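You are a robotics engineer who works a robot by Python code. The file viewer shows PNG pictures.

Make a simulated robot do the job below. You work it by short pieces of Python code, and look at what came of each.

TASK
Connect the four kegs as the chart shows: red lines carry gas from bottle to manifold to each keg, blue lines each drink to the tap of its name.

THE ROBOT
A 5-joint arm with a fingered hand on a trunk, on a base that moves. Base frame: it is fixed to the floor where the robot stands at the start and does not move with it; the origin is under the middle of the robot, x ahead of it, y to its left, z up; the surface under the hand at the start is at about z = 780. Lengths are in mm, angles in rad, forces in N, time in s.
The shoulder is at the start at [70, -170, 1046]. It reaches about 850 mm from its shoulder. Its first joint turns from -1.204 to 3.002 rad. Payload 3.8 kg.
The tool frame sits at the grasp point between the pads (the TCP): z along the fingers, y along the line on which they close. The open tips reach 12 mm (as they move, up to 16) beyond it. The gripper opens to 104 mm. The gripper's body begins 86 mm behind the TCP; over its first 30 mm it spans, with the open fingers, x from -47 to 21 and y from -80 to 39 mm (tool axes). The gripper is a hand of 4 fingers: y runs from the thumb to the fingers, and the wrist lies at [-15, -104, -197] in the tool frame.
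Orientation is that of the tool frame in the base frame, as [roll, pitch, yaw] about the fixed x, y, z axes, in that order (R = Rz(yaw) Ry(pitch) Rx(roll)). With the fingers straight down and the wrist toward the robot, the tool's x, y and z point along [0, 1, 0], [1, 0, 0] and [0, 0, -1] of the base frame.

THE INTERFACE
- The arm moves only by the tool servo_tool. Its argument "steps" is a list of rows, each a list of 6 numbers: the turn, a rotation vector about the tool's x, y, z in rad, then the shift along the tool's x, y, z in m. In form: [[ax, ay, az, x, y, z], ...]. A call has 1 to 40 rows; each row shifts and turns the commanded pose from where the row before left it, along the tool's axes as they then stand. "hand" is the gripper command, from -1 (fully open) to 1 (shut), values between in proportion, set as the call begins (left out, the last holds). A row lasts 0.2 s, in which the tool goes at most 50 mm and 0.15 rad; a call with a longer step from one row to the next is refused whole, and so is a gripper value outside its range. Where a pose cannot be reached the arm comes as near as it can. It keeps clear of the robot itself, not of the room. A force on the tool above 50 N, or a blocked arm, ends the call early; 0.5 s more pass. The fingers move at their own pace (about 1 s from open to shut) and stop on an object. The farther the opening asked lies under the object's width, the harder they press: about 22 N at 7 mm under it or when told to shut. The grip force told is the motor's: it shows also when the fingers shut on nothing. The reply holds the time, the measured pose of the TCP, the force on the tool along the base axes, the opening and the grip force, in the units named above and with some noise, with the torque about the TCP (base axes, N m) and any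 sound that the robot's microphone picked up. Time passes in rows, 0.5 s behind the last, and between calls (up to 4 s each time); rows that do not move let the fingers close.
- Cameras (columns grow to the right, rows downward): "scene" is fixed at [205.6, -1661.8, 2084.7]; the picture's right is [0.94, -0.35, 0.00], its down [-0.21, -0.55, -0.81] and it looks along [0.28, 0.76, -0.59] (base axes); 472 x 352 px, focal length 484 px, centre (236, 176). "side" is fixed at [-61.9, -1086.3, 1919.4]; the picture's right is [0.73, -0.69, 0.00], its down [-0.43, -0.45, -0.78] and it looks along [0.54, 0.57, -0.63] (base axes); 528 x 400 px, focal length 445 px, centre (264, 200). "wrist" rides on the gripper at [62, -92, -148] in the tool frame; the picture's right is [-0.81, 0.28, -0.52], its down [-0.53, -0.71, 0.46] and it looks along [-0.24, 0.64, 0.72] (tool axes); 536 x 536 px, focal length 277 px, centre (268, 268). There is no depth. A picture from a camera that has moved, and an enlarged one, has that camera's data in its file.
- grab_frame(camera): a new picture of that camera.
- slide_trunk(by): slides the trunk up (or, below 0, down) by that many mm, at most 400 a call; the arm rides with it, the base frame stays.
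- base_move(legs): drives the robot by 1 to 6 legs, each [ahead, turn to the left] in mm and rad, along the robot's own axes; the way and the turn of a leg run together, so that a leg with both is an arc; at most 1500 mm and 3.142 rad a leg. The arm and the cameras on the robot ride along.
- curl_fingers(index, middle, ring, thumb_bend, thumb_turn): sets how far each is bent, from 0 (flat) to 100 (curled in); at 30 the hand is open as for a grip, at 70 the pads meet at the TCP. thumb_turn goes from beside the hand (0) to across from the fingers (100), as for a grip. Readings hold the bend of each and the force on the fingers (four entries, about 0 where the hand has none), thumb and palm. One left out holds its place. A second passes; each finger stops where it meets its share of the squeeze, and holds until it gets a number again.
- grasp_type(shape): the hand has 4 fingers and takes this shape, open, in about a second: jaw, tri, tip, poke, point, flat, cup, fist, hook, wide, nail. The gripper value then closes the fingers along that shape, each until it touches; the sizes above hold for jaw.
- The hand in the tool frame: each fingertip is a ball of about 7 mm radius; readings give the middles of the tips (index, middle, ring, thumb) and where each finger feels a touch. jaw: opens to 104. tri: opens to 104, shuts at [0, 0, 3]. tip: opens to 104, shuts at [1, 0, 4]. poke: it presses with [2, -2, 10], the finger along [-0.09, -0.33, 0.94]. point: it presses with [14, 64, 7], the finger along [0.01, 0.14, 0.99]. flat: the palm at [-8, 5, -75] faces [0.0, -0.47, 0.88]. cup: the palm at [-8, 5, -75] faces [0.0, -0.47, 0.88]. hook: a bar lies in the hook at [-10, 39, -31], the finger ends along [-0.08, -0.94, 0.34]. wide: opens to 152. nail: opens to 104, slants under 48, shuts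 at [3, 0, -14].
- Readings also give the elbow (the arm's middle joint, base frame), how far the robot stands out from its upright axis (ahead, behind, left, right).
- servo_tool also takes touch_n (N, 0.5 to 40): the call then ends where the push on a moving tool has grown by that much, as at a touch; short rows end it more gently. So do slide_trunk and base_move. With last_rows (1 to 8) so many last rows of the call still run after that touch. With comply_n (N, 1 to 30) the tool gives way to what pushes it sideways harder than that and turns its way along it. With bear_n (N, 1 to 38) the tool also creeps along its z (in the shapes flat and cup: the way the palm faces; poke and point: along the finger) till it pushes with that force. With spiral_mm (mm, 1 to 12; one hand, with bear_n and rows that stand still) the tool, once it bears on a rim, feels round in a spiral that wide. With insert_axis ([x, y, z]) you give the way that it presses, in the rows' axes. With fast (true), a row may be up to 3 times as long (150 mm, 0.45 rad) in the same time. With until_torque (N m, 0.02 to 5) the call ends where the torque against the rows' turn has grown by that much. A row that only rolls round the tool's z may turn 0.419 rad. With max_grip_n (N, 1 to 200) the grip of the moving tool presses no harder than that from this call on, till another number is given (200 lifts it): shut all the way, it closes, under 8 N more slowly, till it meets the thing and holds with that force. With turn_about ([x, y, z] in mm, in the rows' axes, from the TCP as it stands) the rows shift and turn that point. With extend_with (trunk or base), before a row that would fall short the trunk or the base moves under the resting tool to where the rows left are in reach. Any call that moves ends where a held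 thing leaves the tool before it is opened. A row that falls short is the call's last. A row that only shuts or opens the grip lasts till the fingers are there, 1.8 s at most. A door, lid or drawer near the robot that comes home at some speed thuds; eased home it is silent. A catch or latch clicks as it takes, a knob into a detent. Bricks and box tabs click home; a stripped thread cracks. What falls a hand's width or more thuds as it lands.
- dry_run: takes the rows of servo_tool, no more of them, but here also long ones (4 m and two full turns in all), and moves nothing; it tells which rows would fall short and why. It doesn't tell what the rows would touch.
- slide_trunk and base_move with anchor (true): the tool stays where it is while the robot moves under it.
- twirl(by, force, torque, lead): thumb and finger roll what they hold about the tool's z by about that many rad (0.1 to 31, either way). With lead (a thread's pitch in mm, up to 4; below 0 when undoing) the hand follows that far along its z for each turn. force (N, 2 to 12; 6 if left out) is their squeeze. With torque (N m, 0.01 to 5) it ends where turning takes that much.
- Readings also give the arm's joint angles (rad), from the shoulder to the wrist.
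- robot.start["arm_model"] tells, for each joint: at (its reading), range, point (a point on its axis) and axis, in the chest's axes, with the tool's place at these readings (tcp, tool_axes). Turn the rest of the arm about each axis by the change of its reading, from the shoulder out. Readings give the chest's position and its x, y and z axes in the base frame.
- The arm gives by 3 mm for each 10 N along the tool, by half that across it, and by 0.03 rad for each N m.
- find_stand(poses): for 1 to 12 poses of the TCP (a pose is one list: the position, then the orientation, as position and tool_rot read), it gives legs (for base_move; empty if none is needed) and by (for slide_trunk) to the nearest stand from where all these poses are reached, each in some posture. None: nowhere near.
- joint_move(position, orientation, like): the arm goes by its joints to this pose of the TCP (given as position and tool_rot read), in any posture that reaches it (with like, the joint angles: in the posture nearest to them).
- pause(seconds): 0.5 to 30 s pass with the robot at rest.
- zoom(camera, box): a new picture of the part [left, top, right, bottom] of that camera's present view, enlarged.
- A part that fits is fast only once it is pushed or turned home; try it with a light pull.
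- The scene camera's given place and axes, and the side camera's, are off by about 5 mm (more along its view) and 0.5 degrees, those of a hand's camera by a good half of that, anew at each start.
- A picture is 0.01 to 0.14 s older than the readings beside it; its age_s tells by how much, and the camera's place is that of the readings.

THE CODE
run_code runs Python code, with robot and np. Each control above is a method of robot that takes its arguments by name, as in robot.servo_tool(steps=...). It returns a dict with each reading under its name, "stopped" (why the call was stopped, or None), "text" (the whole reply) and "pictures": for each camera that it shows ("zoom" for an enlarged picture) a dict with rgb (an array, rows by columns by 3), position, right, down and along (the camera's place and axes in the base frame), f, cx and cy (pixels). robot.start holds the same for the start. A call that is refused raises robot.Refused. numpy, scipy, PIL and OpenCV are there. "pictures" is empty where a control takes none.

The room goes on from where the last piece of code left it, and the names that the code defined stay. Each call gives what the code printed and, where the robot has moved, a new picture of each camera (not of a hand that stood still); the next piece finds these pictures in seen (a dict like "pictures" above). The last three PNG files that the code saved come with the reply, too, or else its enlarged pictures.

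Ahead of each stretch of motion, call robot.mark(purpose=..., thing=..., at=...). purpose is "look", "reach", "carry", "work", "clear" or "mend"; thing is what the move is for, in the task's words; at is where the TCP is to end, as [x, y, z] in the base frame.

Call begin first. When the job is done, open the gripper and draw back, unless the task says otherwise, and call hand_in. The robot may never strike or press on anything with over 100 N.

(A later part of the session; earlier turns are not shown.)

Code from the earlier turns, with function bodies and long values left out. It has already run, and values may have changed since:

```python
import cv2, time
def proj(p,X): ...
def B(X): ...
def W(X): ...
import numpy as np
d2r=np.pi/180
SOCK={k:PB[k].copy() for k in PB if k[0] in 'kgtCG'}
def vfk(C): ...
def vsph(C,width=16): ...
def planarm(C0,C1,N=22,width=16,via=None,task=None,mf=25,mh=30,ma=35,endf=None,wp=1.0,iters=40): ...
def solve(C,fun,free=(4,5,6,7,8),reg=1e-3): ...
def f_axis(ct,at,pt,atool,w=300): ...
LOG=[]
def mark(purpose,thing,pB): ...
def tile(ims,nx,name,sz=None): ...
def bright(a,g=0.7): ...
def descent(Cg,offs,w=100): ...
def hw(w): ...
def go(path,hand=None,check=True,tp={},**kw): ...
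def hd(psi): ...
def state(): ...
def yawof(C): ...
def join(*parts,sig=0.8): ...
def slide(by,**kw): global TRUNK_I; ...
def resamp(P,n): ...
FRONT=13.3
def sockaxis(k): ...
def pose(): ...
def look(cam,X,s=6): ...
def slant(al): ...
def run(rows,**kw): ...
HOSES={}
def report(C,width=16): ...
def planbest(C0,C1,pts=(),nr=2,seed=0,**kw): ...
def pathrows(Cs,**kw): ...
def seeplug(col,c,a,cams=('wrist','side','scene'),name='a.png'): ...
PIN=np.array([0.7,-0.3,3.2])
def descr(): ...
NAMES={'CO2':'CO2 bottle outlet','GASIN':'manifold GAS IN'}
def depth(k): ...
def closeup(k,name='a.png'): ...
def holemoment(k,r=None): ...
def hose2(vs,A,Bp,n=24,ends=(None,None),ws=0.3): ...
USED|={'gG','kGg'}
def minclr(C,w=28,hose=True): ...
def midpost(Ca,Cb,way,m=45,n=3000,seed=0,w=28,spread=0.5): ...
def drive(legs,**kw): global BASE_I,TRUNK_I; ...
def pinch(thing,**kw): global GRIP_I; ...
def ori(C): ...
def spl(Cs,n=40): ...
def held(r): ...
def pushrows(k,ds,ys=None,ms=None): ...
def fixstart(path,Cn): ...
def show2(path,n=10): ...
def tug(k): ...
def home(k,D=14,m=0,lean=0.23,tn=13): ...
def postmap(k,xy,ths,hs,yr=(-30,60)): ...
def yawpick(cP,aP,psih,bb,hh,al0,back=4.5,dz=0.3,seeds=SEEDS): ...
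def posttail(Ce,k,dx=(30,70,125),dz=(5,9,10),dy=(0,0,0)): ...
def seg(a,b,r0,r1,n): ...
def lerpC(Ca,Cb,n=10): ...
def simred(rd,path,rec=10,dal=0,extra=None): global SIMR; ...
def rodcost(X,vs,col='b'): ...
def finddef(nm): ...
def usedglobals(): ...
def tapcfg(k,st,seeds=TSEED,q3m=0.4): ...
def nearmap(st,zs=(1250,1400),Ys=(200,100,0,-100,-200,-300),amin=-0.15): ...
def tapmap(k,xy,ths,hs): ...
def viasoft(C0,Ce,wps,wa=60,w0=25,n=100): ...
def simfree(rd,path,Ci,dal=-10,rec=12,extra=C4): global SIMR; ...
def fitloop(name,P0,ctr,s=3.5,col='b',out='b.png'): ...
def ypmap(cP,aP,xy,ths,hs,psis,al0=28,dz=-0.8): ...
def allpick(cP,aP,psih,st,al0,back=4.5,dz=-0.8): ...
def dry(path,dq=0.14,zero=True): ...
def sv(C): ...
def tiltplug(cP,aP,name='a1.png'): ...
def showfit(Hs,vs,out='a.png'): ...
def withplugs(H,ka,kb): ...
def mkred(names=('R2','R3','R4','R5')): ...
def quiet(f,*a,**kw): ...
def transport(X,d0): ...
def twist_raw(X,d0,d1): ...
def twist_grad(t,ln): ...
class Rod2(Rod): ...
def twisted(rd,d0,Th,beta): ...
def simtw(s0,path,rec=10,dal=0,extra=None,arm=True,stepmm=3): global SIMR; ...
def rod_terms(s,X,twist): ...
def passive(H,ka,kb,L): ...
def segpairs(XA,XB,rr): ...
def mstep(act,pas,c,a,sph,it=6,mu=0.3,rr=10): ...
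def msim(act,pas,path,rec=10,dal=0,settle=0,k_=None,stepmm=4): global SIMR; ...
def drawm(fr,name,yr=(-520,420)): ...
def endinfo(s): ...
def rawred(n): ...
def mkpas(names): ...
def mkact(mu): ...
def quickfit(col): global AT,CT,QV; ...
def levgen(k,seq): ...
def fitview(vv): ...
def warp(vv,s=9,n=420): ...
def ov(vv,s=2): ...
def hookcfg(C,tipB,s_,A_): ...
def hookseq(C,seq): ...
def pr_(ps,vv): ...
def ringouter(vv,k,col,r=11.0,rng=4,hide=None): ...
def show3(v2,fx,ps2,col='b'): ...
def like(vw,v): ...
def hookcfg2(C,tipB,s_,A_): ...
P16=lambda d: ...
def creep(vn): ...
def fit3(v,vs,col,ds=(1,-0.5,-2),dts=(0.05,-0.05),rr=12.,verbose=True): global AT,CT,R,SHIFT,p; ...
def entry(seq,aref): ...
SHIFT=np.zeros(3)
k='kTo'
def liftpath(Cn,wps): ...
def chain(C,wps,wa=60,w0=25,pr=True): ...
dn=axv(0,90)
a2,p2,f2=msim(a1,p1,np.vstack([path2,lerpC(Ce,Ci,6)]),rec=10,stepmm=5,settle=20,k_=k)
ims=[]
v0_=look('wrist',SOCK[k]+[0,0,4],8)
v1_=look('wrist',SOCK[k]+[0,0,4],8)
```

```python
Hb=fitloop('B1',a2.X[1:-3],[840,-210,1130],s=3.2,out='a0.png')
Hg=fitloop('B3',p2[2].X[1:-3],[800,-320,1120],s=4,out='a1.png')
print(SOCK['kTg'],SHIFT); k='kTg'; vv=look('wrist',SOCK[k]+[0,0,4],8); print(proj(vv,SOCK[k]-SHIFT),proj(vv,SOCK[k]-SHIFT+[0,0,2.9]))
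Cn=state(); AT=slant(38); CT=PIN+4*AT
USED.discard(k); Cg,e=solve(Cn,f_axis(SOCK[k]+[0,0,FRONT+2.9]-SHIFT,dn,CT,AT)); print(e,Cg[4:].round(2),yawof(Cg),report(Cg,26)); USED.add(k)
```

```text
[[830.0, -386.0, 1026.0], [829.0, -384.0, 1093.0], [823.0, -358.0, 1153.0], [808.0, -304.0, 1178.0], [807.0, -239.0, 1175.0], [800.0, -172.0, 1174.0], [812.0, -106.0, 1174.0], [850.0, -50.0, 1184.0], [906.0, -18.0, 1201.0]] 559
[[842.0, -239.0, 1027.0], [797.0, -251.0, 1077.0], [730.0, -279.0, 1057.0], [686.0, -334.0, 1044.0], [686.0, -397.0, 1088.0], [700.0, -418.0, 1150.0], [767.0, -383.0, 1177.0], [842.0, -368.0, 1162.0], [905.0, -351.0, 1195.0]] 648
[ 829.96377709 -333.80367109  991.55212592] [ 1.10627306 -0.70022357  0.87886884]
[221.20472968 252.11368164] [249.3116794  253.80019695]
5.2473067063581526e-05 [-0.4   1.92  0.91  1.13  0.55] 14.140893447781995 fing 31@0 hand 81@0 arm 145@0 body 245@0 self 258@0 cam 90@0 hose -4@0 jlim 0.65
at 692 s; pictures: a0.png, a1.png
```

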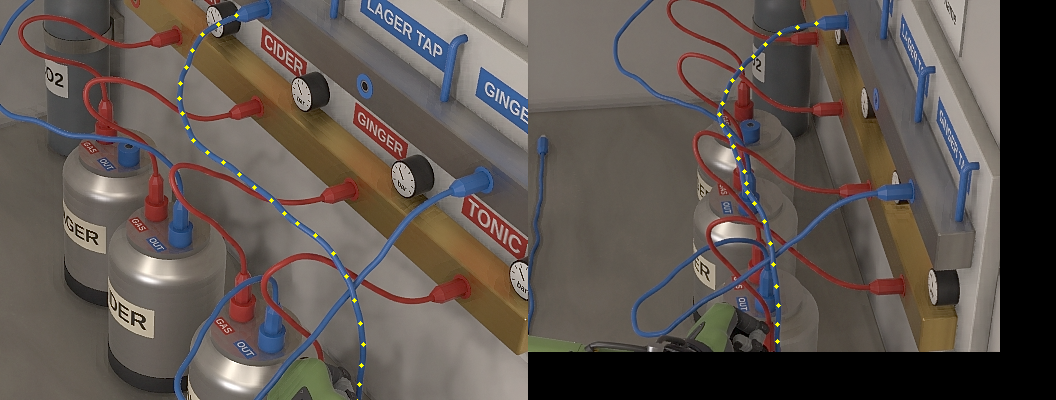

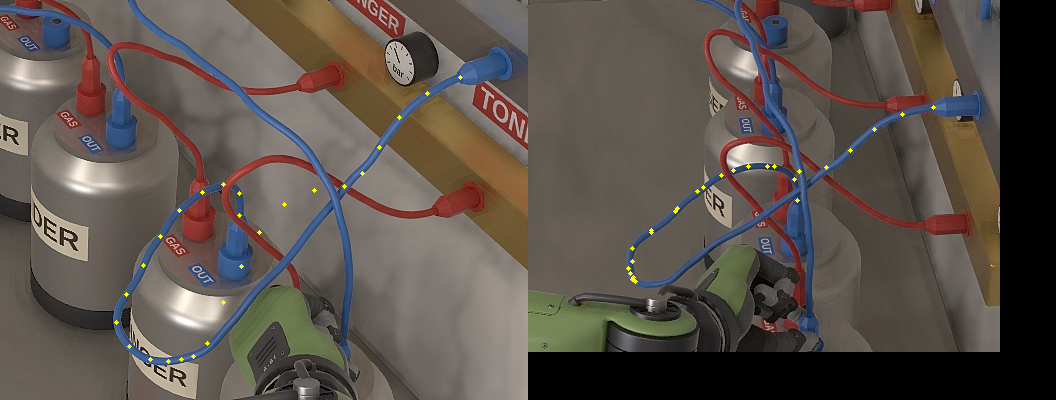

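```python
HOSES['B3']=p2[2].X[1:-3].copy(); USED.add('kTo')
def plugd(Cs,w):
    o=vsph(Cs,w); Ph,rh=o[2:4]; out={}
    for kk in ('kTo','kTg','kGo'):
        S_=SOCK[kk]+np.c_[np.zeros((8,2)),np.linspace(4,40,8)]; d=np.linalg.norm(Ph[:,:,None]-S_[None,None],axis=-1)-rh[None,:,None]-np.r_[[8.2]*6,6,4]; out[kk]=d.min((1,2)).round()
    return out
A_=descent(Cn,[np.array(x,float) for x in ([-12,-1,-1],[-28,0,-1])]); Bq=descent(Cg,[np.array(x,float) for x in ([-40,-26,-1],[-31,-9.5,0],[-14,-3.6,0])])
path=spl(np.vstack([Cn,A_,Bq,Cg]),40); print(report(path,28)); 
for kk,x in plugd(path[::3],28).items(): print(kk,x)
print(dry(path)); CT=PIN+4*AT; show2(path,6)
```

```text
fing 26@8 hand 78@0 arm 90@13 body 245@0 self 258@39 cam 90@23 hose -4@39 jlim 0.57
kTo [ 5.  8. 12. 17. 21. 23. 23. 21. 18. 18. 17. 12.  8.  7.]
kTg [13. 19. 25. 30. 35. 39. 40. 38. 33. 26. 16. 11.  8.  6.]
kGo [105. 109. 113. 117. 120. 121. 118. 111.  99.  86.  76.  70.  63.  57.]
ok 7
[ 829. -386. 1006.] [ 0.03  0.15 -0.99] [-0.32  1.8   0.82  1.15  0.6 ] y [-0.11  0.98  0.15] clr 15
[ 809. -387. 1005.] [-0.01  0.18 -0.98] [-0.31  1.78  0.77  1.28  0.61] y [-0.17  0.97  0.18] clr 26
[ 789. -381. 1005.] [-0.06  0.15 -0.99] [-0.34  1.81  0.74  1.41  0.58] y [-0.27  0.95  0.16] clr 27
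[ 788. -361. 1006.] [-0.07  0.06 -1.  ] [-0.4   1.87  0.77  1.42  0.54] y [-0.35  0.93  0.08] clr 20
[ 806. -338. 1007.] [-0.05  0.04 -1.  ] [-0.39  1.9   0.87  1.28  0.56] y [-0.31  0.95  0.05] clr 18
[ 829. -333. 1007.] [ 0.  0. -1.] [-0.4   1.92  0.91  1.13  0.55] y [-0.24  0.97  0.  ] clr 11
at 692 s; pictures: scene, wrist, side
```

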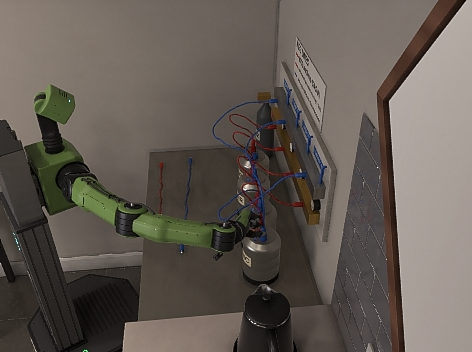

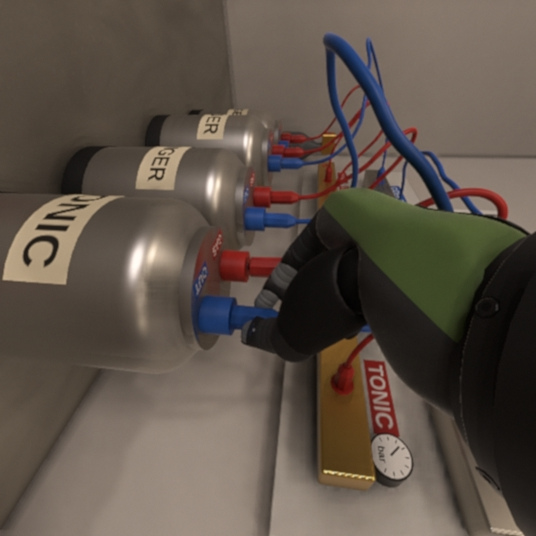

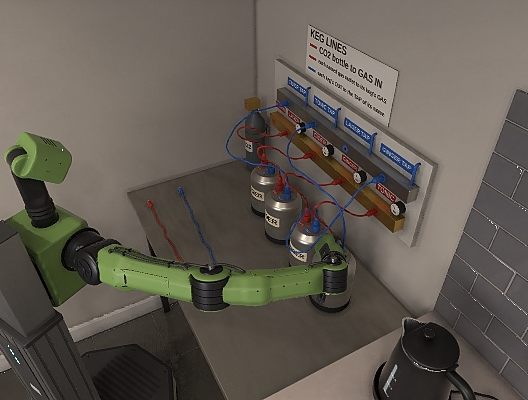

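```python
rows,Ct_=pathrows(path,v=14,w=0.06); rows=[[0.]*6]+rows
mark('mend','the Tonic keg\'s GAS plug, which stands 3 mm proud',vfk(Cg)[0][0])
r=run(rows,hand=hw(28)); p,R=pose()
v=look('wrist',SOCK[k]+[0,0,14],5); vs=[look(cm,SOCK[k]+[0,0,14],14) for cm in ('scene','side')]
tile([bright(x['rgb']) for x in [v]+vs],3,'a.png'); e=p+SHIFT+R@PIN-SOCK[k]; print(e.round(1),e@R[:,1])
```

```text
t 696.9 stop None | p [ 826.6 -333.2 1014.4] F [-0.6  0.4  0.2] T [0.0, -0.01, 0.0] w 31.3 gf 0.0 | base [ 75.1 -47.3] 28.31 h 1071.8 q [-0.403  1.922  0.915  1.129  0.557] | model err [-0.4 -1.  -0.6] [0.001 0.001 0.   ]
    {"joints allow a turn about the tool's z of": [0.0, -0.349]}
[ 0.   0.3 21.2] 0.2719366752795387
at 697 s; pictures: scene, wrist, side, a.png
```

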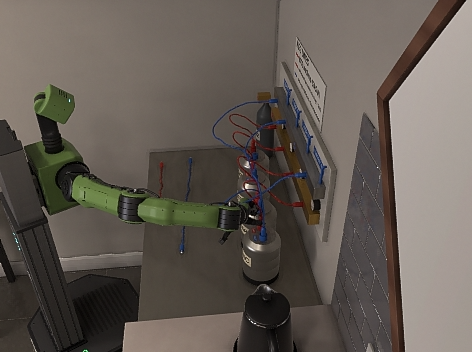

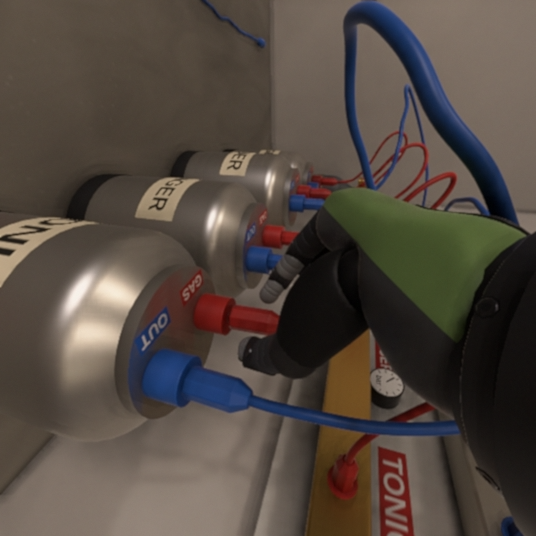

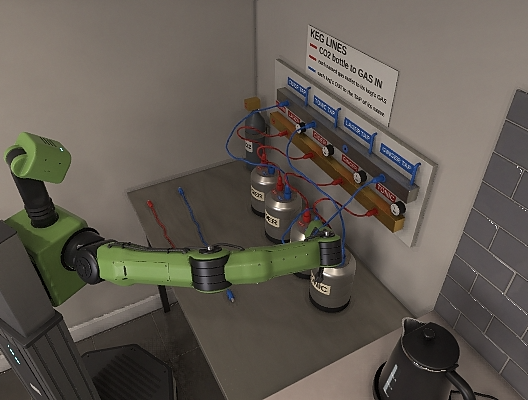

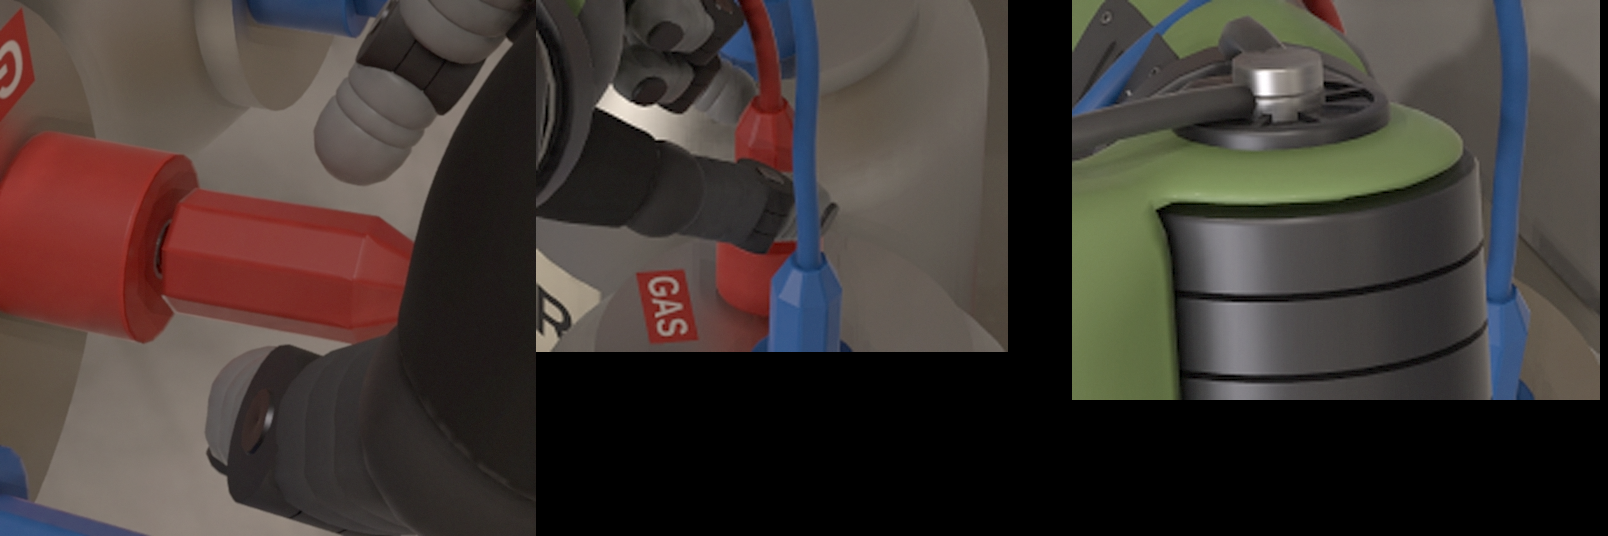

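```python
r=pinch(''); p,R=pose(); AT=R.T@dn; CT=R.T@(SOCK[k]+[0,0,FRONT+2.9]-p-SHIFT); print(descr(),depth(k))
if held(r):
    mark('work','press the plug into the '+NAMES[k],p-[0,0,3])
    r=home(k,12.25,0,tn=17)
closeup(k)
```

```text
t 698.4 stop None | p [ 826.7 -333.2 1014.1] F [ 0.6  0.5 -0.4] T [0.01, -0.02, 0.04] w 13.5 gf 18.6 | base [ 75.1 -47.5] 28.31 h 1071.7 q [-0.403  1.922  0.916  1.129  0.557] | model err [-0.2 -1.2 -0.6] [-0.002 -0.004  0.001]
    {'mean force': [-0.45, 0.27, 0.43], 'touch': [[-0.1, 7.0, 4.5], None, None, [0.1, -9.3, 2.8]], "joints allow a turn about the tool's z of": [0.0, -0.349]}
in hand [ 4.6 -0.8  6.1] slant 38.0 yaw 0.1 11.1
t 700.3 stop None | p [ 826.8 -334.1 1009.3] F [-0.6  2.4 11.9] T [0.11, -0.05, 0.01] w 10.3 gf 22.1 | base [ 73.2 -46.4] 28.31 h 1071.0 q [-0.407  1.909  0.922  1.112  0.546] | model err [ 0.6 -0.6  2.6] [-0.002 -0.003 -0.   ]
    {'touch': [[0.6, 7.9, 4.1], None, None, [-1.7, -8.0, 1.8]], "joints allow a turn about the tool's z of": [0.0, -0.349]}
heard None depth 17.7 push 11.9 side(y) 2.5 side(m) -0.0 | moment about m 40 about y -29
at 700 s; pictures: scene, wrist, side, a.png
```

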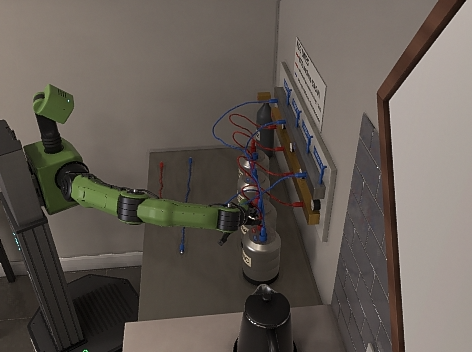

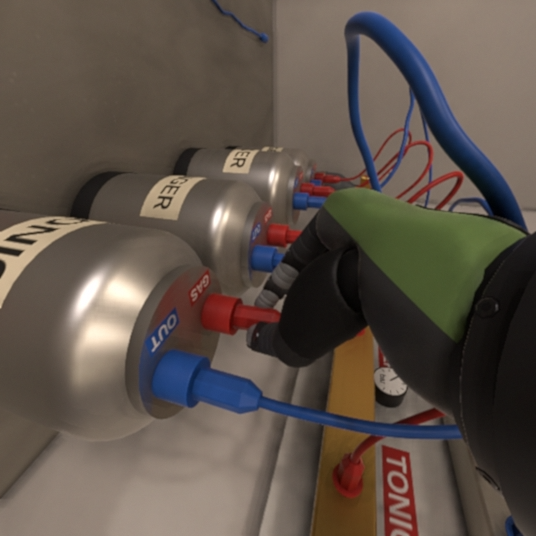

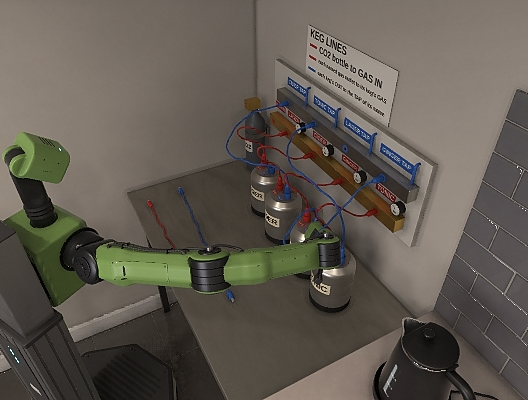

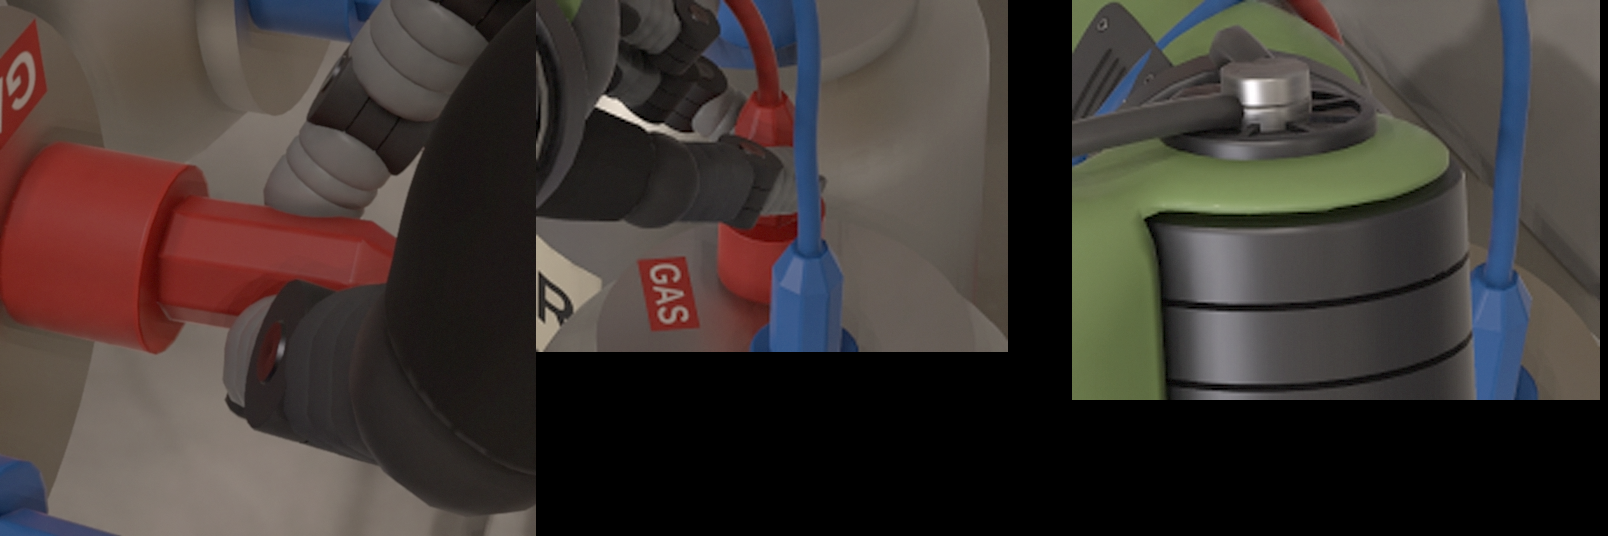

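```python
r=tug(k); tile([bright(look('wrist',SOCK[k]+[0,0,4],8)['rgb']),bright(look('wrist',SOCK['kTo']+[0,0,4],6)['rgb'])],2,'a.png')
```

```text
t 701.7 stop None | p [ 825.9 -334.6 1011.9] F [-1.7  0.6  0.4] T [0.04, 0.01, 0.02] w 10.2 gf 22.2 | base [ 76.4 -48.1] 28.3 h 1071.2 q [-0.403  1.915  0.918  1.122  0.555] | model err [-2.7 -0.5  0.6] [-0.001  0.001 -0.   ]
    {'touch': [[0.9, 7.9, 3.6], None, None, [0.2, -7.9, 1.7]], "joints allow a turn about the tool's z of": [0.0, -0.349]}
pull -0.4 depth 13.7 None
at 702 s; pictures: scene, wrist, side, a.png
```

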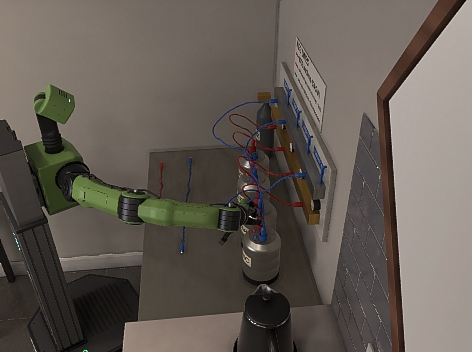

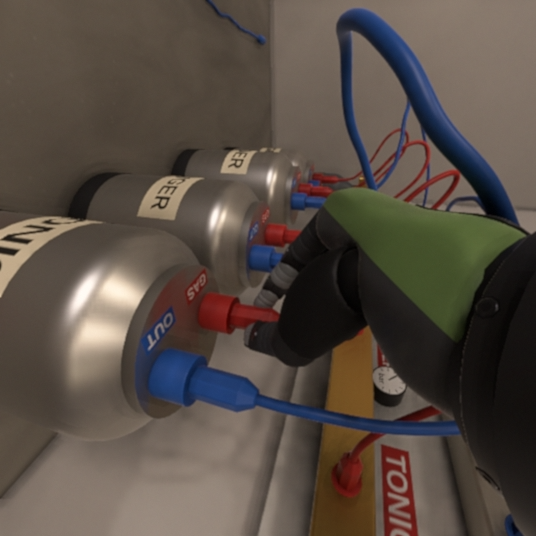

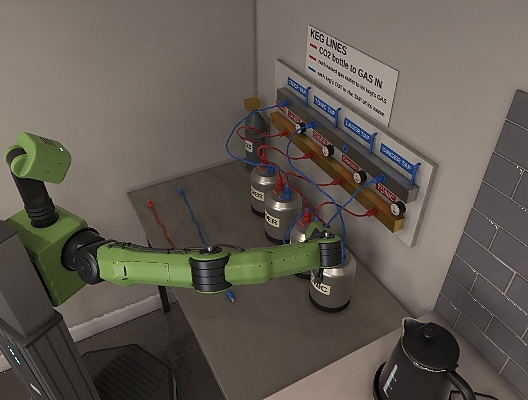

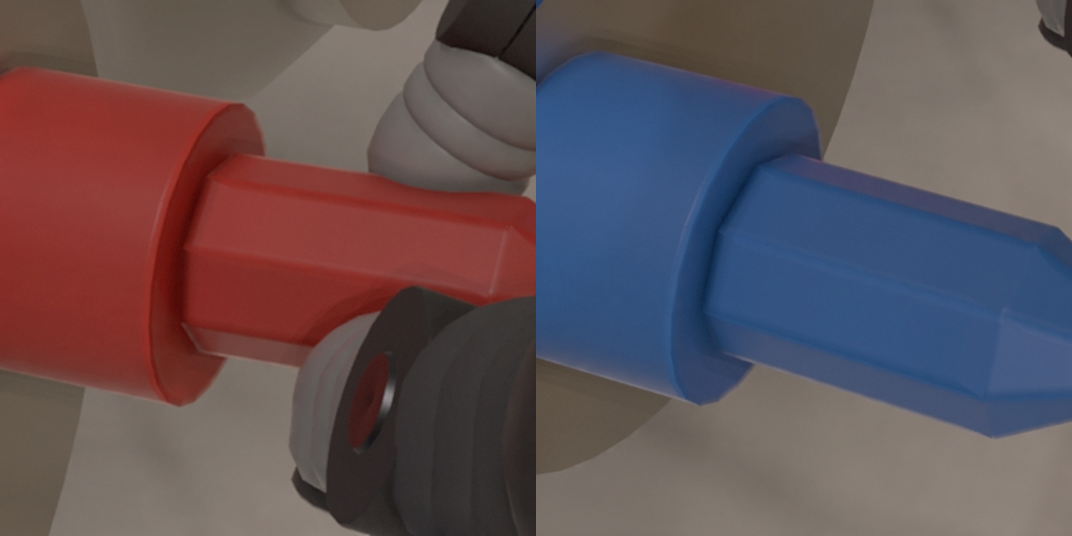

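```python
cP,aP=seeplug('b',[601,383,788],hd(85*d2r),cams=('side','scene'),name='a0.png')
cQ,aQ=seeplug('b',[550,-207,788],hd(-90*d2r),cams=('side','scene'),name='a1.png') if 0 else (None,None)
Cn=state(); xy=Cn[:2]; cP[2]=788; aP=hd(np.arctan2(aP[1],aP[0]))
ypmap(cP,aP,xy,(64,68,72,76,80),(1160,1220,1280,1340),(85,90,95),al0=40,dz=1.3)
AT=slant(30); CT=PIN+4.5*AT
tapmap('tL',xy,(56,62,68,72,76),(1240,1300,1360,1420))
```

```text
plug at [601.  381.4 790.6] axis [0.048 0.996 0.072] heading 87.2 dip -4.1 mask fit [601.1 383.8 791.1]
                 1160            1220            1280            1340
  64    p95 40/-0 c25    p95 42/2 c39    p95 43/4 c37    p95 44/5 c34
  68    p95 39/-1 c29    p95 40/1 c41    p95 41/4 c39    p95 42/5 c37
  72     p90 40/1 c39    p95 40/1 c42    p95 40/3 c42    p95 40/6 c40
  76    p90 40/-0 c42    p95 40/0 c43    p95 38/3 c44    p95 38/6 c43
  80    p90 41/-1 c41    p95 40/0 c43    p95 37/3 c45    p95 36/5 c46
                         1240                    1300                    1360                    1420
  56                        .                       .  0.32 r-13>2 q3 0.9 c63 0.31 r-14>-2 q3 0.9 c64
  62                        .                       .0.37 r-30>-13 q3 0.9 c650.31 r-27>-14 q3 0.9 c65
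  68                        .                       .0.40 r-51>-31 q3 0.9 c320.32 r-42>-27 q3 0.8 c51
  72                        .                       .                       .0.32 r-51>-36 q3 0.8 c30
  76                        .                       .1.78 r-73>-54 q3 0.7 c-3 1.31 r-59>-43 q3 0.7 c5
at 702 s; pictures: a0.png
```

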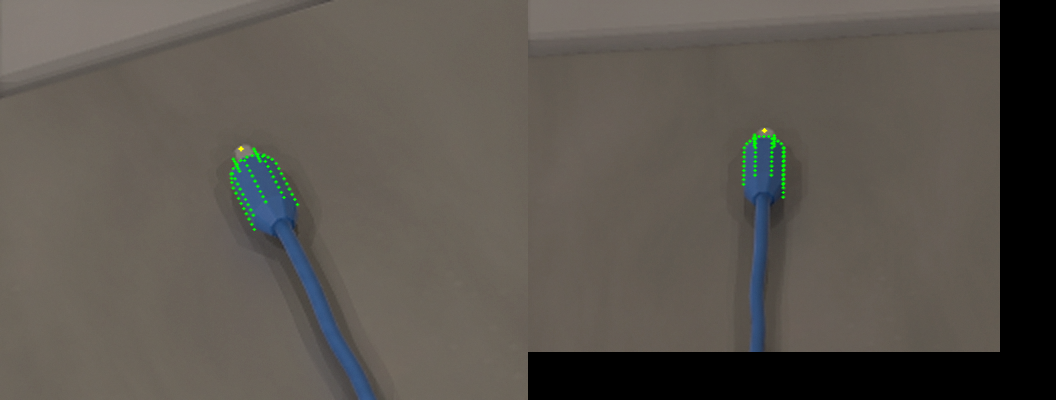

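```python
k='kTg'; Cn=state(); thP=66*d2r; hP=1220
Cg=yawpick(cP,aP,94,np.r_[xy,thP],hP,41,dz=1.3); print(np.round(Cg[2:],1),report(Cg[1],28)); Cg=Cg[1]
Chov=descent(Cg,[np.array([0,0,33.])])[0]; print(ori(Chov),report(Chov,28))
AT=slant(38); CT=PIN+4*AT
ex=descent(Cn,[np.array(x,float) for x in ([-14,-3.5,0],[-34,-10,1],[-50,-40,5],[-62,-90,14],[-90,-135,28],[-150,-150,40])],w=30)
pex=spl(np.vstack([Cn,ex]),50); print(report(pex,28)); show2(pex,8)
for kk,x in plugd(pex[:30:2],28).items(): print(kk,x)
way=[np.r_[xy,t_,Cn[3]] for t_ in np.linspace(Cn[2],thP,8)]+[np.r_[xy,thP,h_] for h_ in np.linspace(Cn[3],hP,4)]
qm=midpost(ex[-1],Chov,way,m=45); print([vfk(np.r_[s_,qm])[0][0].round() for s_ in (way[0],way[4],way[7],way[-1])])
```

```text
[42.2  2.5] fing 0@0 hand 38@0 arm 82@0 body 368@0 self 150@0 cam 90@0 hose 235@0 jlim 0.75
psi 93 al 42 ro 2 fing 34@0 hand 72@0 arm 84@0 body 368@0 self 153@0 cam 90@0 hose 218@0 jlim 0.77
fing 30@0 hand 77@37 arm 66@32 body 246@0 self 258@0 cam 86@49 hose -4@0 jlim -0.06
[ 829. -334. 1005.] [-0.  0. -1.] [-0.4   1.92  0.92  1.12  0.56] y [-0.24  0.97  0.  ] clr 11
[ 805. -339. 1005.] [-0.05  0.04 -1.  ] [-0.39  1.89  0.86  1.28  0.56] y [-0.31  0.95  0.06] clr 19
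[ 784. -361. 1008.] [-0.08  0.06 -0.99] [-0.39  1.87  0.76  1.44  0.54] y [-0.36  0.93  0.09] clr 17
[ 772. -398. 1014.] [-0.07  0.06 -1.  ] [-0.41  1.85  0.62  1.55  0.52] y [-0.35  0.94  0.08] clr 23
[ 763. -434. 1022.] [-0.05  0.04 -1.  ] [-0.43  1.84  0.49  1.63  0.49] y [-0.31  0.95  0.05] clr 51
[ 743. -465. 1031.] [-0.04  0.03 -1.  ] [-0.44  1.83  0.36  1.75  0.47] y [-0.3   0.95  0.04] clr 68
[ 714. -480. 1039.] [-0.06  0.04 -1.  ] [-0.44  1.82  0.25  1.9   0.47] y [-0.33  0.94  0.06] clr 76
[ 679. -484. 1045.] [-0.1   0.07 -0.99] [-0.44  1.81  0.17  2.06  0.47] y [-0.39  0.92  0.1 ] clr 87
kTo [ 6.  7. 10. 14. 18. 19. 20. 23. 27. 33. 40. 48. 53. 57. 63.]
kTg [ 6.  7. 11. 14. 19. 26. 33. 39. 46. 53. 60. 67. 75. 84. 93.]
kGo [ 57.  63.  68.  73.  78.  86.  95. 106. 118. 129. 139. 149. 158. 169. 179.]
mid cost 5.84 [-0.08  1.1   1.61  0.73  1.23]
[array([696., -89., 907.]), array([668., 142., 907.]), array([592., 299., 907.]), array([ 592.,  299., 1056.])]
at 702 s; pictures: none, as the robot has not moved
```

```python
ypmap(cP,aP,xy,(56,60,64,68,72,76),(1071,1120,1160),(85,90,95,100),al0=40,dz=1.3)
AT=slant(30); CT=PIN+4.5*AT; tapmap('tL',xy,(52,56,60,64,68),(1340,1380,1420,1460))
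```

```text
1071            1120            1160
  56    p95 42/1 c-41    p95 43/1 c-4    p95 44/2 c31
  60   p95 39/-0 c-47   p95 40/0 c-10    p95 42/1 c25
  64    p90 42/1 c-48   p95 38/-1 c-8   p95 40/-0 c25
  68   p90 39/-1 c-44    p90 40/1 c-5   p95 39/-1 c29
  72    p85 40/0 c-35    p90 40/-1 c5    p90 40/1 c39
  76   p85 42/-3 c-17    p85 40/1 c20   p90 40/-0 c42
                         1340                    1380                    1420                    1460
  52   0.35 r-2>11 q3 0.9 c59   0.33 r-5>7 q3 0.9 c61   0.32 r-6>5 q3 0.9 c62   0.33 r-5>4 q3 0.8 c62
  56   0.33 r-12>4 q3 0.9 c62 0.31 r-13>-0 q3 0.9 c64 0.31 r-14>-2 q3 0.9 c64 0.31 r-13>-2 q3 0.8 c64
  60  0.38 r-24>-5 q3 0.9 c65 0.33 r-24>-9 q3 0.9 c660.30 r-23>-10 q3 0.9 c66 0.30 r-21>-9 q3 0.8 c66
  64                        .0.35 r-35>-19 q3 0.9 c630.31 r-32>-18 q3 0.9 c630.29 r-29>-16 q3 0.8 c64
  68                        .0.36 r-48>-30 q3 0.9 c390.32 r-42>-27 q3 0.8 c510.30 r-37>-24 q3 0.8 c58
at 702 s; pictures: none, as the robot has not moved
```

```python
AT=slant(40); CT=PIN+4.5*AT; HB4=HOSES.pop('B4')
postmap('kLo',xy,(44,48,52,56,60,64),(1071,1160,1240,1320),yr=(-45,45)); HOSES['B4']=HB4
ypmap(cP,aP,xy,(52,56,60),(1160,1180,1200),(90,93,96,99),al0=41,dz=1.3)
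```

```text
1071          1160          1240          1320
  44              .  -30>-30 c-10  -30>-29 c-10  -28>-27 c-11
  48       9>5 c-32     -3>-8 c-9  -33>-32 c-11  -30>-29 c-10
  52     22>21 c-38     13>3 c-39    -9>-15 c-2  -33>-31 c-11
  56     34>34 c-35    31>26 c-34   13>-11 c-39  -36>-34 c-12
  60     43>43 c-32    42>39 c-32    34>26 c-36  -41>-38 c-16
  64              .             .    43>39 c-31    30>16 c-33
                 1160            1180            1200
  52    p99 40/-0 c38   p99 40/-0 c42   p99 40/-0 c42
  56     p96 43/1 c31    p96 43/1 c38    p96 43/1 c37
  60    p96 41/-0 c25    p96 42/0 c40    p96 42/1 c39
at 702 s; pictures: none, as the robot has not moved
```

```python
thP=60*d2r; hP=1180
Cg=yawpick(cP,aP,95,np.r_[xy,thP],hP,41,dz=1.3); print(np.round(Cg[2:],1),report(Cg[1],28)); Cg=Cg[1]
Chov=descent(Cg,[np.array([0,0,33.])])[0]; print(ori(Chov),report(Chov,28),Chov[4:].round(2))
AT=slant(38); CT=PIN+4*AT
ex=descent(Cn,[np.array(x,float) for x in ([-14,-3.5,0],[-34,-10,1],[-50,-40,4],[-64,-85,8])],w=30)
way=[np.r_[xy,t_,Cn[3]] for t_ in np.linspace(Cn[2],thP,8)]+[np.r_[xy,thP,h_] for h_ in np.linspace(Cn[3],hP,4)]
qm=midpost(ex[-1],Chov,way,m=45); print([vfk(np.r_[s_,qm])[0][0].round() for s_ in (way[0],way[4],way[7],way[-1])])
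Cm0=np.r_[Cn[:4],qm]; pa=planbest(ex[-1],Cm0,pts=[[680,-400,950],[640,-330,930]],nr=0,width=28)
pathA=join(np.vstack([Cn,ex[:-1]]),pa); print(report(pathA[25:],28),min(sv(C) for C in pathA)); show2(pathA,12)
```

```text
[42.8  1.1] fing 1@0 hand 38@0 arm 43@0 body 333@0 self 133@0 cam 90@0 hose 238@0 jlim 0.62
psi 95 al 43 ro 1 fing 34@0 hand 71@0 arm 44@0 body 333@0 self 135@0 cam 90@0 hose 219@0 jlim 0.63 [ 0.26  0.23  1.75 -1.1   1.28]
mid cost 5.18 [-0.25  1.3   1.65  0.67  0.88]
[array([ 698., -117.,  865.]), array([689.,  80., 865.]), array([641., 221., 865.]), array([641., 221., 973.])]
costs [10455, 10455, 10455]
fing 20@0 hand 38@15 arm 65@19 body 246@0 self 261@29 cam 81@5 hose 25@1 jlim 0.41 0.47164815706804336
[ 829. -334. 1005.] [-0.  0. -1.] [-0.4   1.92  0.92  1.12  0.56] y [-0.24  0.97  0.  ] clr 11
[ 807. -345. 1006.] [-0.04  0.04 -1.  ] [-0.4   1.89  0.85  1.28  0.55] y [-0.3   0.95  0.05] clr 21
[ 783. -375. 1009.] [-0.07  0.06 -1.  ] [-0.4   1.86  0.72  1.47  0.53] y [-0.34  0.94  0.08] clr 19
[ 765. -403. 1005.] [-0.1   0.08 -0.99] [-0.41  1.83  0.61  1.58  0.53] y [-0.34  0.93  0.11] clr 31
[ 747. -396.  986.] [-0.18  0.17 -0.97] [-0.39  1.78  0.64  1.62  0.59] y [-0.34  0.91  0.22] clr 37
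[ 731. -367.  960.] [-0.29  0.26 -0.92] [-0.36  1.71  0.75  1.61  0.68] y [-0.33  0.87  0.35] clr 22
[ 722. -328.  937.] [-0.37  0.34 -0.86] [-0.33  1.65  0.89  1.53  0.75] y [-0.32  0.83  0.46] clr 30
[ 718. -283.  917.] [-0.41  0.41 -0.81] [-0.3   1.59  1.05  1.41  0.79] y [-0.29  0.79  0.54] clr 42
[ 715. -238.  899.] [-0.44  0.47 -0.77] [-0.28  1.53  1.2   1.25  0.83] y [-0.25  0.75  0.61] clr 39
[ 711. -192.  883.] [-0.44  0.54 -0.71] [-0.26  1.45  1.36  1.07  0.85] y [-0.19  0.72  0.67] clr 46
[ 705. -150.  869.] [-0.44  0.61 -0.66] [-0.25  1.38  1.51  0.87  0.87] y [-0.11  0.69  0.72] clr 56
[ 697. -112.  860.] [-0.42  0.68 -0.6 ] [-0.25  1.3   1.65  0.67  0.88] y [-0.02  0.66  0.75] clr 59
at 702 s; pictures: none, as the robot has not moved
```

```python
HOSES['B3o']=resamp(np.array([[842,-239,1027],[791,-260,1085],[710,-305,1070],[684,-380,1105],[731,-398,1155],[818,-372,1165],[905,-355,1200.]]),26)
ex=descent(Cn,[np.array(x,float) for x in ([-14,-3.5,0],[-34,-10,1],[-50,-40,3],[-66,-80,0])],w=30)
pa,c=planarm(ex[-1],Cm0,width=28,mo=40,mf=35,mh=40); print(c)
pathA=join(np.vstack([Cn,ex[:-1]]),pa); print(report(pathA[25:],28),min(sv(C) for C in pathA)); show2(pathA,12); print(dry(pathA))
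```

```text
11112.716021560833
fing 31@0 hand 41@17 arm 66@31 body 246@0 self 261@31 cam 78@6 hose 40@6 jlim 0.38 0.4716481570687995
[ 829. -334. 1005.] [-0.  0. -1.] [-0.4   1.92  0.92  1.12  0.56] y [-0.24  0.97  0.  ] clr 11
[ 801. -350. 1006.] [-0.05  0.04 -1.  ] [-0.4   1.88  0.82  1.32  0.55] y [-0.32  0.95  0.06] clr 22
[ 778. -382. 1006.] [-0.08  0.06 -0.99] [-0.41  1.85  0.69  1.5   0.53] y [-0.35  0.93  0.09] clr 21
[ 758. -407.  995.] [-0.12  0.11 -0.99] [-0.41  1.8   0.61  1.6   0.54] y [-0.33  0.93  0.15] clr 37
[ 740. -402.  973.] [-0.21  0.22 -0.95] [-0.38  1.74  0.63  1.63  0.62] y [-0.31  0.91  0.27] clr 35
[ 724. -378.  949.] [-0.32  0.31 -0.89] [-0.35  1.68  0.72  1.63  0.72] y [-0.28  0.87  0.41] clr 31
[ 715. -339.  928.] [-0.41  0.38 -0.83] [-0.33  1.62  0.85  1.56  0.8 ] y [-0.27  0.82  0.51] clr 35
[ 712. -295.  909.] [-0.45  0.44 -0.78] [-0.3   1.57  1.01  1.45  0.84] y [-0.25  0.78  0.58] clr 40
[ 711. -248.  893.] [-0.46  0.49 -0.74] [-0.28  1.51  1.16  1.29  0.86] y [-0.22  0.74  0.63] clr 41
[ 709. -202.  880.] [-0.46  0.55 -0.69] [-0.27  1.45  1.32  1.11  0.87] y [-0.17  0.71  0.68] clr 45
[ 705. -158.  869.] [-0.45  0.61 -0.65] [-0.26  1.38  1.48  0.91  0.88] y [-0.11  0.69  0.72] clr 54
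[ 697. -112.  860.] [-0.42  0.68 -0.6 ] [-0.25  1.3   1.65  0.67  0.88] y [-0.02  0.66  0.75] clr 59
ok 16
at 702 s; pictures: scene, wrist, side
```

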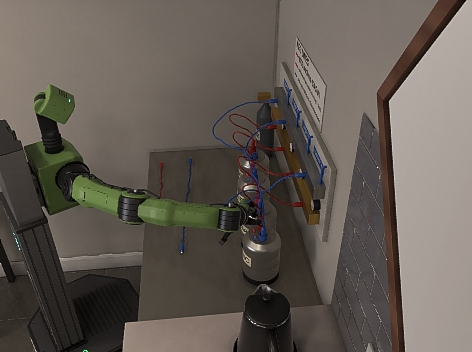

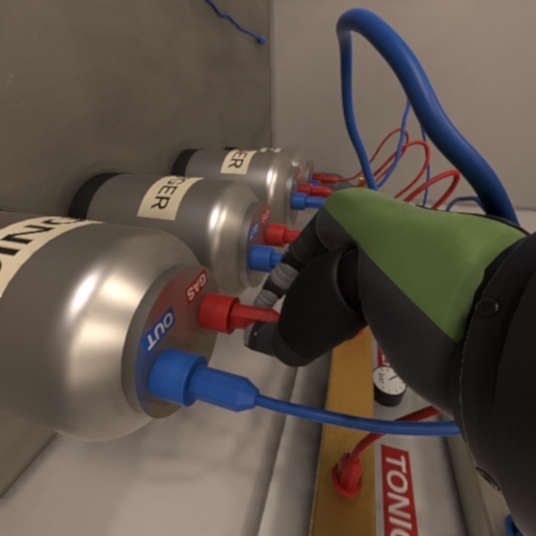

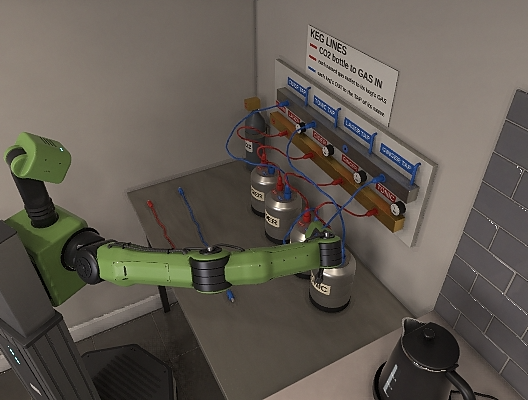

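```python
mark('work','light pull on the plug in the '+NAMES[k],pose()[0]+[0,0,2])
r=run(pushrows(k,np.array([-1.1,-2.2]),None,np.array([-0.5,-1.0]))); print(holemoment(k)); v1_=look('wrist',SOCK[k]+[0,0,4],8)
Cn=state(); pathA=fixstart(pathA,Cn); iS=int(0.42*len(pathA))
mark('clear','the plug in the '+NAMES[k],vfk(pathA[-1])[0][0])
rows,Ct_=pathrows(pathA[:iS+1],v=22); r=run([[0.]*6]+rows,hand=hw(28))
vh=[look(cm,np.array([760,-340,1090]),4) for cm in ('side','scene')]; tile([bright(x['rgb']) for x in [v1_]+vh],3,'a.png')
```

```text
t 702.6 stop None | p [ 826.5 -334.2 1011.4] F [-0.9  1.4 -0.4] T [0.05, 0.03, 0.03] w 9.6 gf 22.4 | base [ 75.1 -49. ] 28.32 h 1071.2 q [-0.401  1.918  0.911  1.136  0.553] | model err [ 0.2  0.9 -2.9] [ 0.001  0.002 -0.001]
    {'touch': [[0.7, 8.1, 3.9], None, None, [1.4, -8.2, 3.5]], "joints allow a turn about the tool's z of": [0.0, -0.349]}
push -0.4 side(y) 1.6 side(m) -0.5 | moment about m 7 about y 16
t 706.0 stop None | p [ 728.8 -393.4  965.4] F [-0.5 -0.2  0.2] T [0.01, -0.01, 0.05] w 30.4 gf 0.1 | base [ 75.5 -47.9] 28.31 h 1072.8 q [-0.363  1.698  0.672  1.642  0.682] | model err [-0.8 -0.6 -1.6] [0.001 0.001 0.   ]
    {"joints allow a turn about the tool's z of": [0.0, 0.0]}
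at 706 s; pictures: scene, wrist, side, a.png
```

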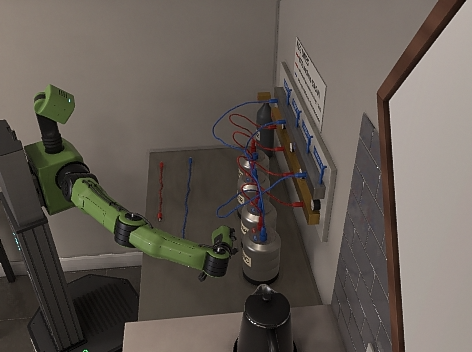

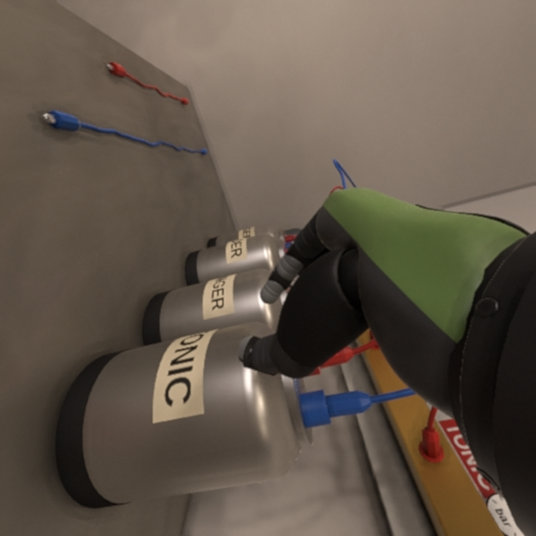

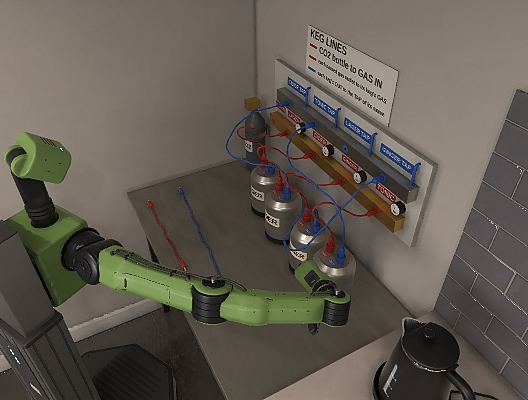

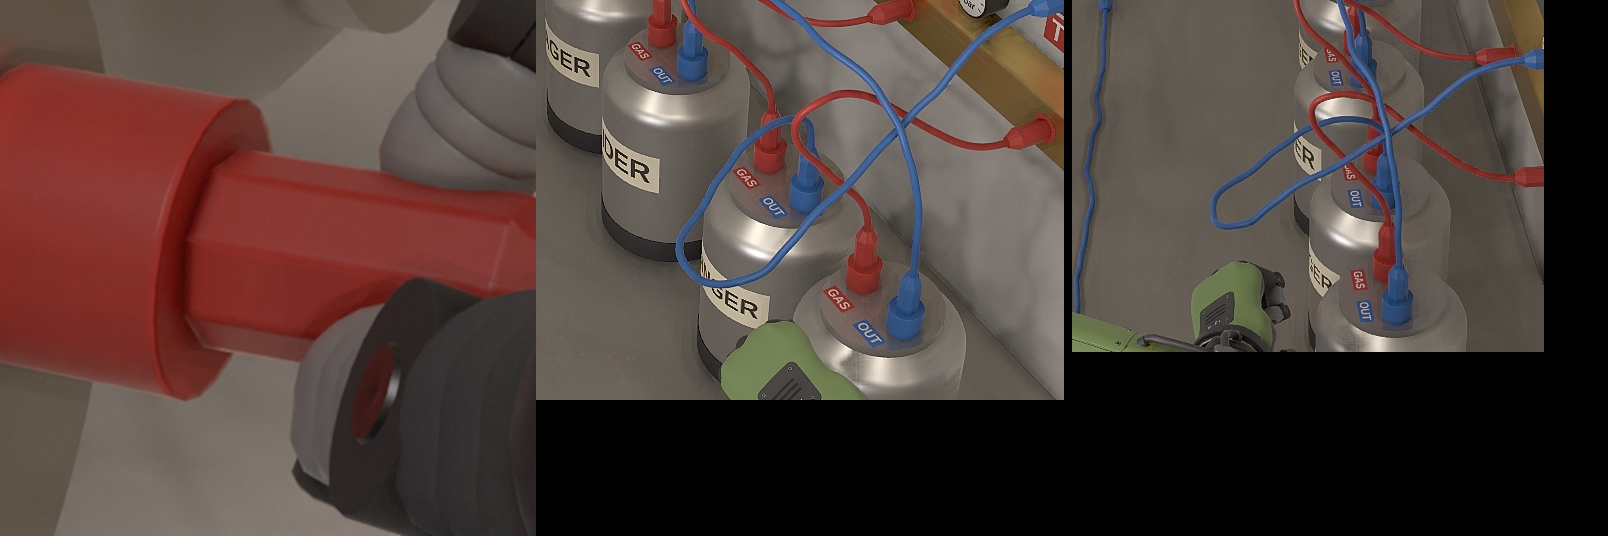

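```python
SHIFT=np.zeros(3); HOSES.pop('B3o')
H0_=hose2([vh[0],vh[1]],np.array([[272,135],[265,120],[240,122],[205,150],[165,205],[145,250],[160,280],[195,283],[235,265],[280,215],[330,165],[375,125],[420,70],[470,25],[497,10]],float),np.array([[316,150],[308,127],[275,120],[230,130],[185,160],[148,195],[142,220],[160,228],[200,205],[240,178],[290,148],[330,125],[380,88],[420,66],[455,60]],float),ends=(np.array([842,-239,1027.]),np.array([925,-355,1203.])))
Hg=fitloop('B3',H0_,[800,-320,1120],s=4,out='a.png')
Cn=state(); rest=fixstart(pathA[iS:],Cn); print(report(rest,28))
Cm0=rest[-1]; print(report(np.array([np.r_[s_,Cm0[4:]] for s_ in way]),28))
```

```text
[[842.0, -239.0, 1027.0], [803.0, -245.0, 1072.0], [740.0, -267.0, 1061.0], [687.0, -303.0, 1045.0], [693.0, -362.0, 1061.0], [740.0, -374.0, 1102.0], [798.0, -363.0, 1129.0], [852.0, -357.0, 1163.0], [905.0, -354.0, 1198.0]] 549
fing 32@4 hand 41@19 arm 65@33 body 245@0 self 261@33 cam 78@8 hose 23@6 jlim 0.37
fing 58@0 hand 55@5 arm 48@6 body 246@0 self 261@0 cam 90@4 hose 54@11 jlim 0.86
at 706 s; pictures: a.png
```

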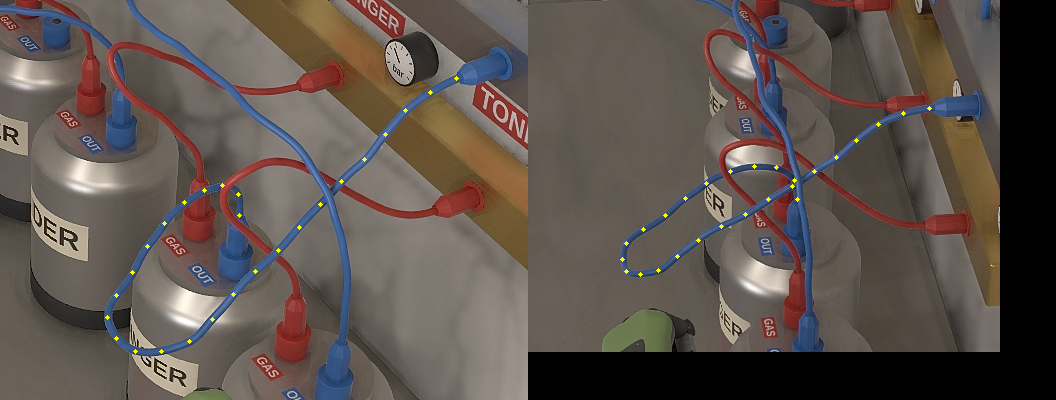

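```python
mark('reach','the left plug of the Lager drink line',vfk(Chov)[0][0])
r=go(rest)
if r and not r['stopped']: r=drive([[0,thP-state()[2]]])
if r and not r['stopped']: r=slide(hP-state()[3])
if r and not r['stopped']:
    Cn=state(); Cg=yawpick(cP,aP,95,Cn[:3],Cn[3],41,dz=1.3); print(np.round(Cg[2:],1)); Cg=Cg[1]; Chov=descent(Cg,[np.array([0,0,33.])])[0]
    pb=planarm(Cn,Chov,width=28)[0]; print(report(pb,28),min(sv(C) for C in pb))
    if minclr(pb,28).min()>25: r=go(pb,hand=hw(25))
    vw=look('wrist',cP,5); tile([bright(vw['rgb'])],1,'a.png')
```

```text
t 709.2 stop None | p [ 699.2 -117.4  864.8] F [ 0.5  0.5 -0.2] T [0.0, -0.01, 0.0] w 30.4 gf 0.0 | base [ 75.5 -47.8] 28.31 h 1072.8 q [-0.251  1.306  1.651  0.668  0.883] | model err [-0.1 -0.3 -1.6] [-0.001  0.001  0.001]
    {"joints allow a turn about the tool's z of": [0.0, 0.0]}
   rows 11 miss [ 0.6 -0.2  0.7] [-0.3  -0.07  0.18] dq [ 1.919 -0.001  0.005 -0.001  0.002 -0.001]
t 711.2 stop None | p [643.5 215.8 864.1] F [-0.5 -0.8  0.1] T [0.0, 0.0, 0.0] w 30.4 gf 0.1 | base [ 75.6 -48. ] 59.62 h 1072.9 q [-0.253  1.306  1.651  0.67   0.883] | model err [-0.5 -0.6 -1.7] [0.001 0.001 0.002]
t 713.0 stop None | p [644.8 216.  970.9] F [-0.2 -0.1 -0.5] T [0.01, -0.01, 0.04] w 30.4 gf 0.0 | base [ 75.3 -47.9] 59.57 h 1179.6 q [-0.253  1.306  1.649  0.674  0.883] | model err [ 0.9  0.2 -1.6] [-0.002  0.001  0.   ]
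[43.   1.2]
fing 34@21 hand 71@21 arm 39@19 body 331@0 self 134@21 cam 90@21 hose 56@0 jlim 0.62 0.4097170635437622
t 717.6 stop None | p [601.  374.1 824.1] F [ 0.4  0.  -0.2] T [0.02, 0.01, 0.0] w 22.1 gf 0.1 | base [ 74.8 -47.7] 59.56 h 1179.6 q [ 0.262  0.222  1.752 -1.105  1.272] | model err [-0.2 -0.4 -1.2] [ 0.    -0.001  0.001]
    {"joints allow a turn about the tool's z of": [0.0, 0.0]}
   rows 17 miss [-0.4 -0.1 -0.1] [-0.15 -0.16  0.11] dq [ 1.192  0.002  0.    -0.002 -0.002 -0.003]
at 718 s; pictures: scene, wrist, side, a.png
```

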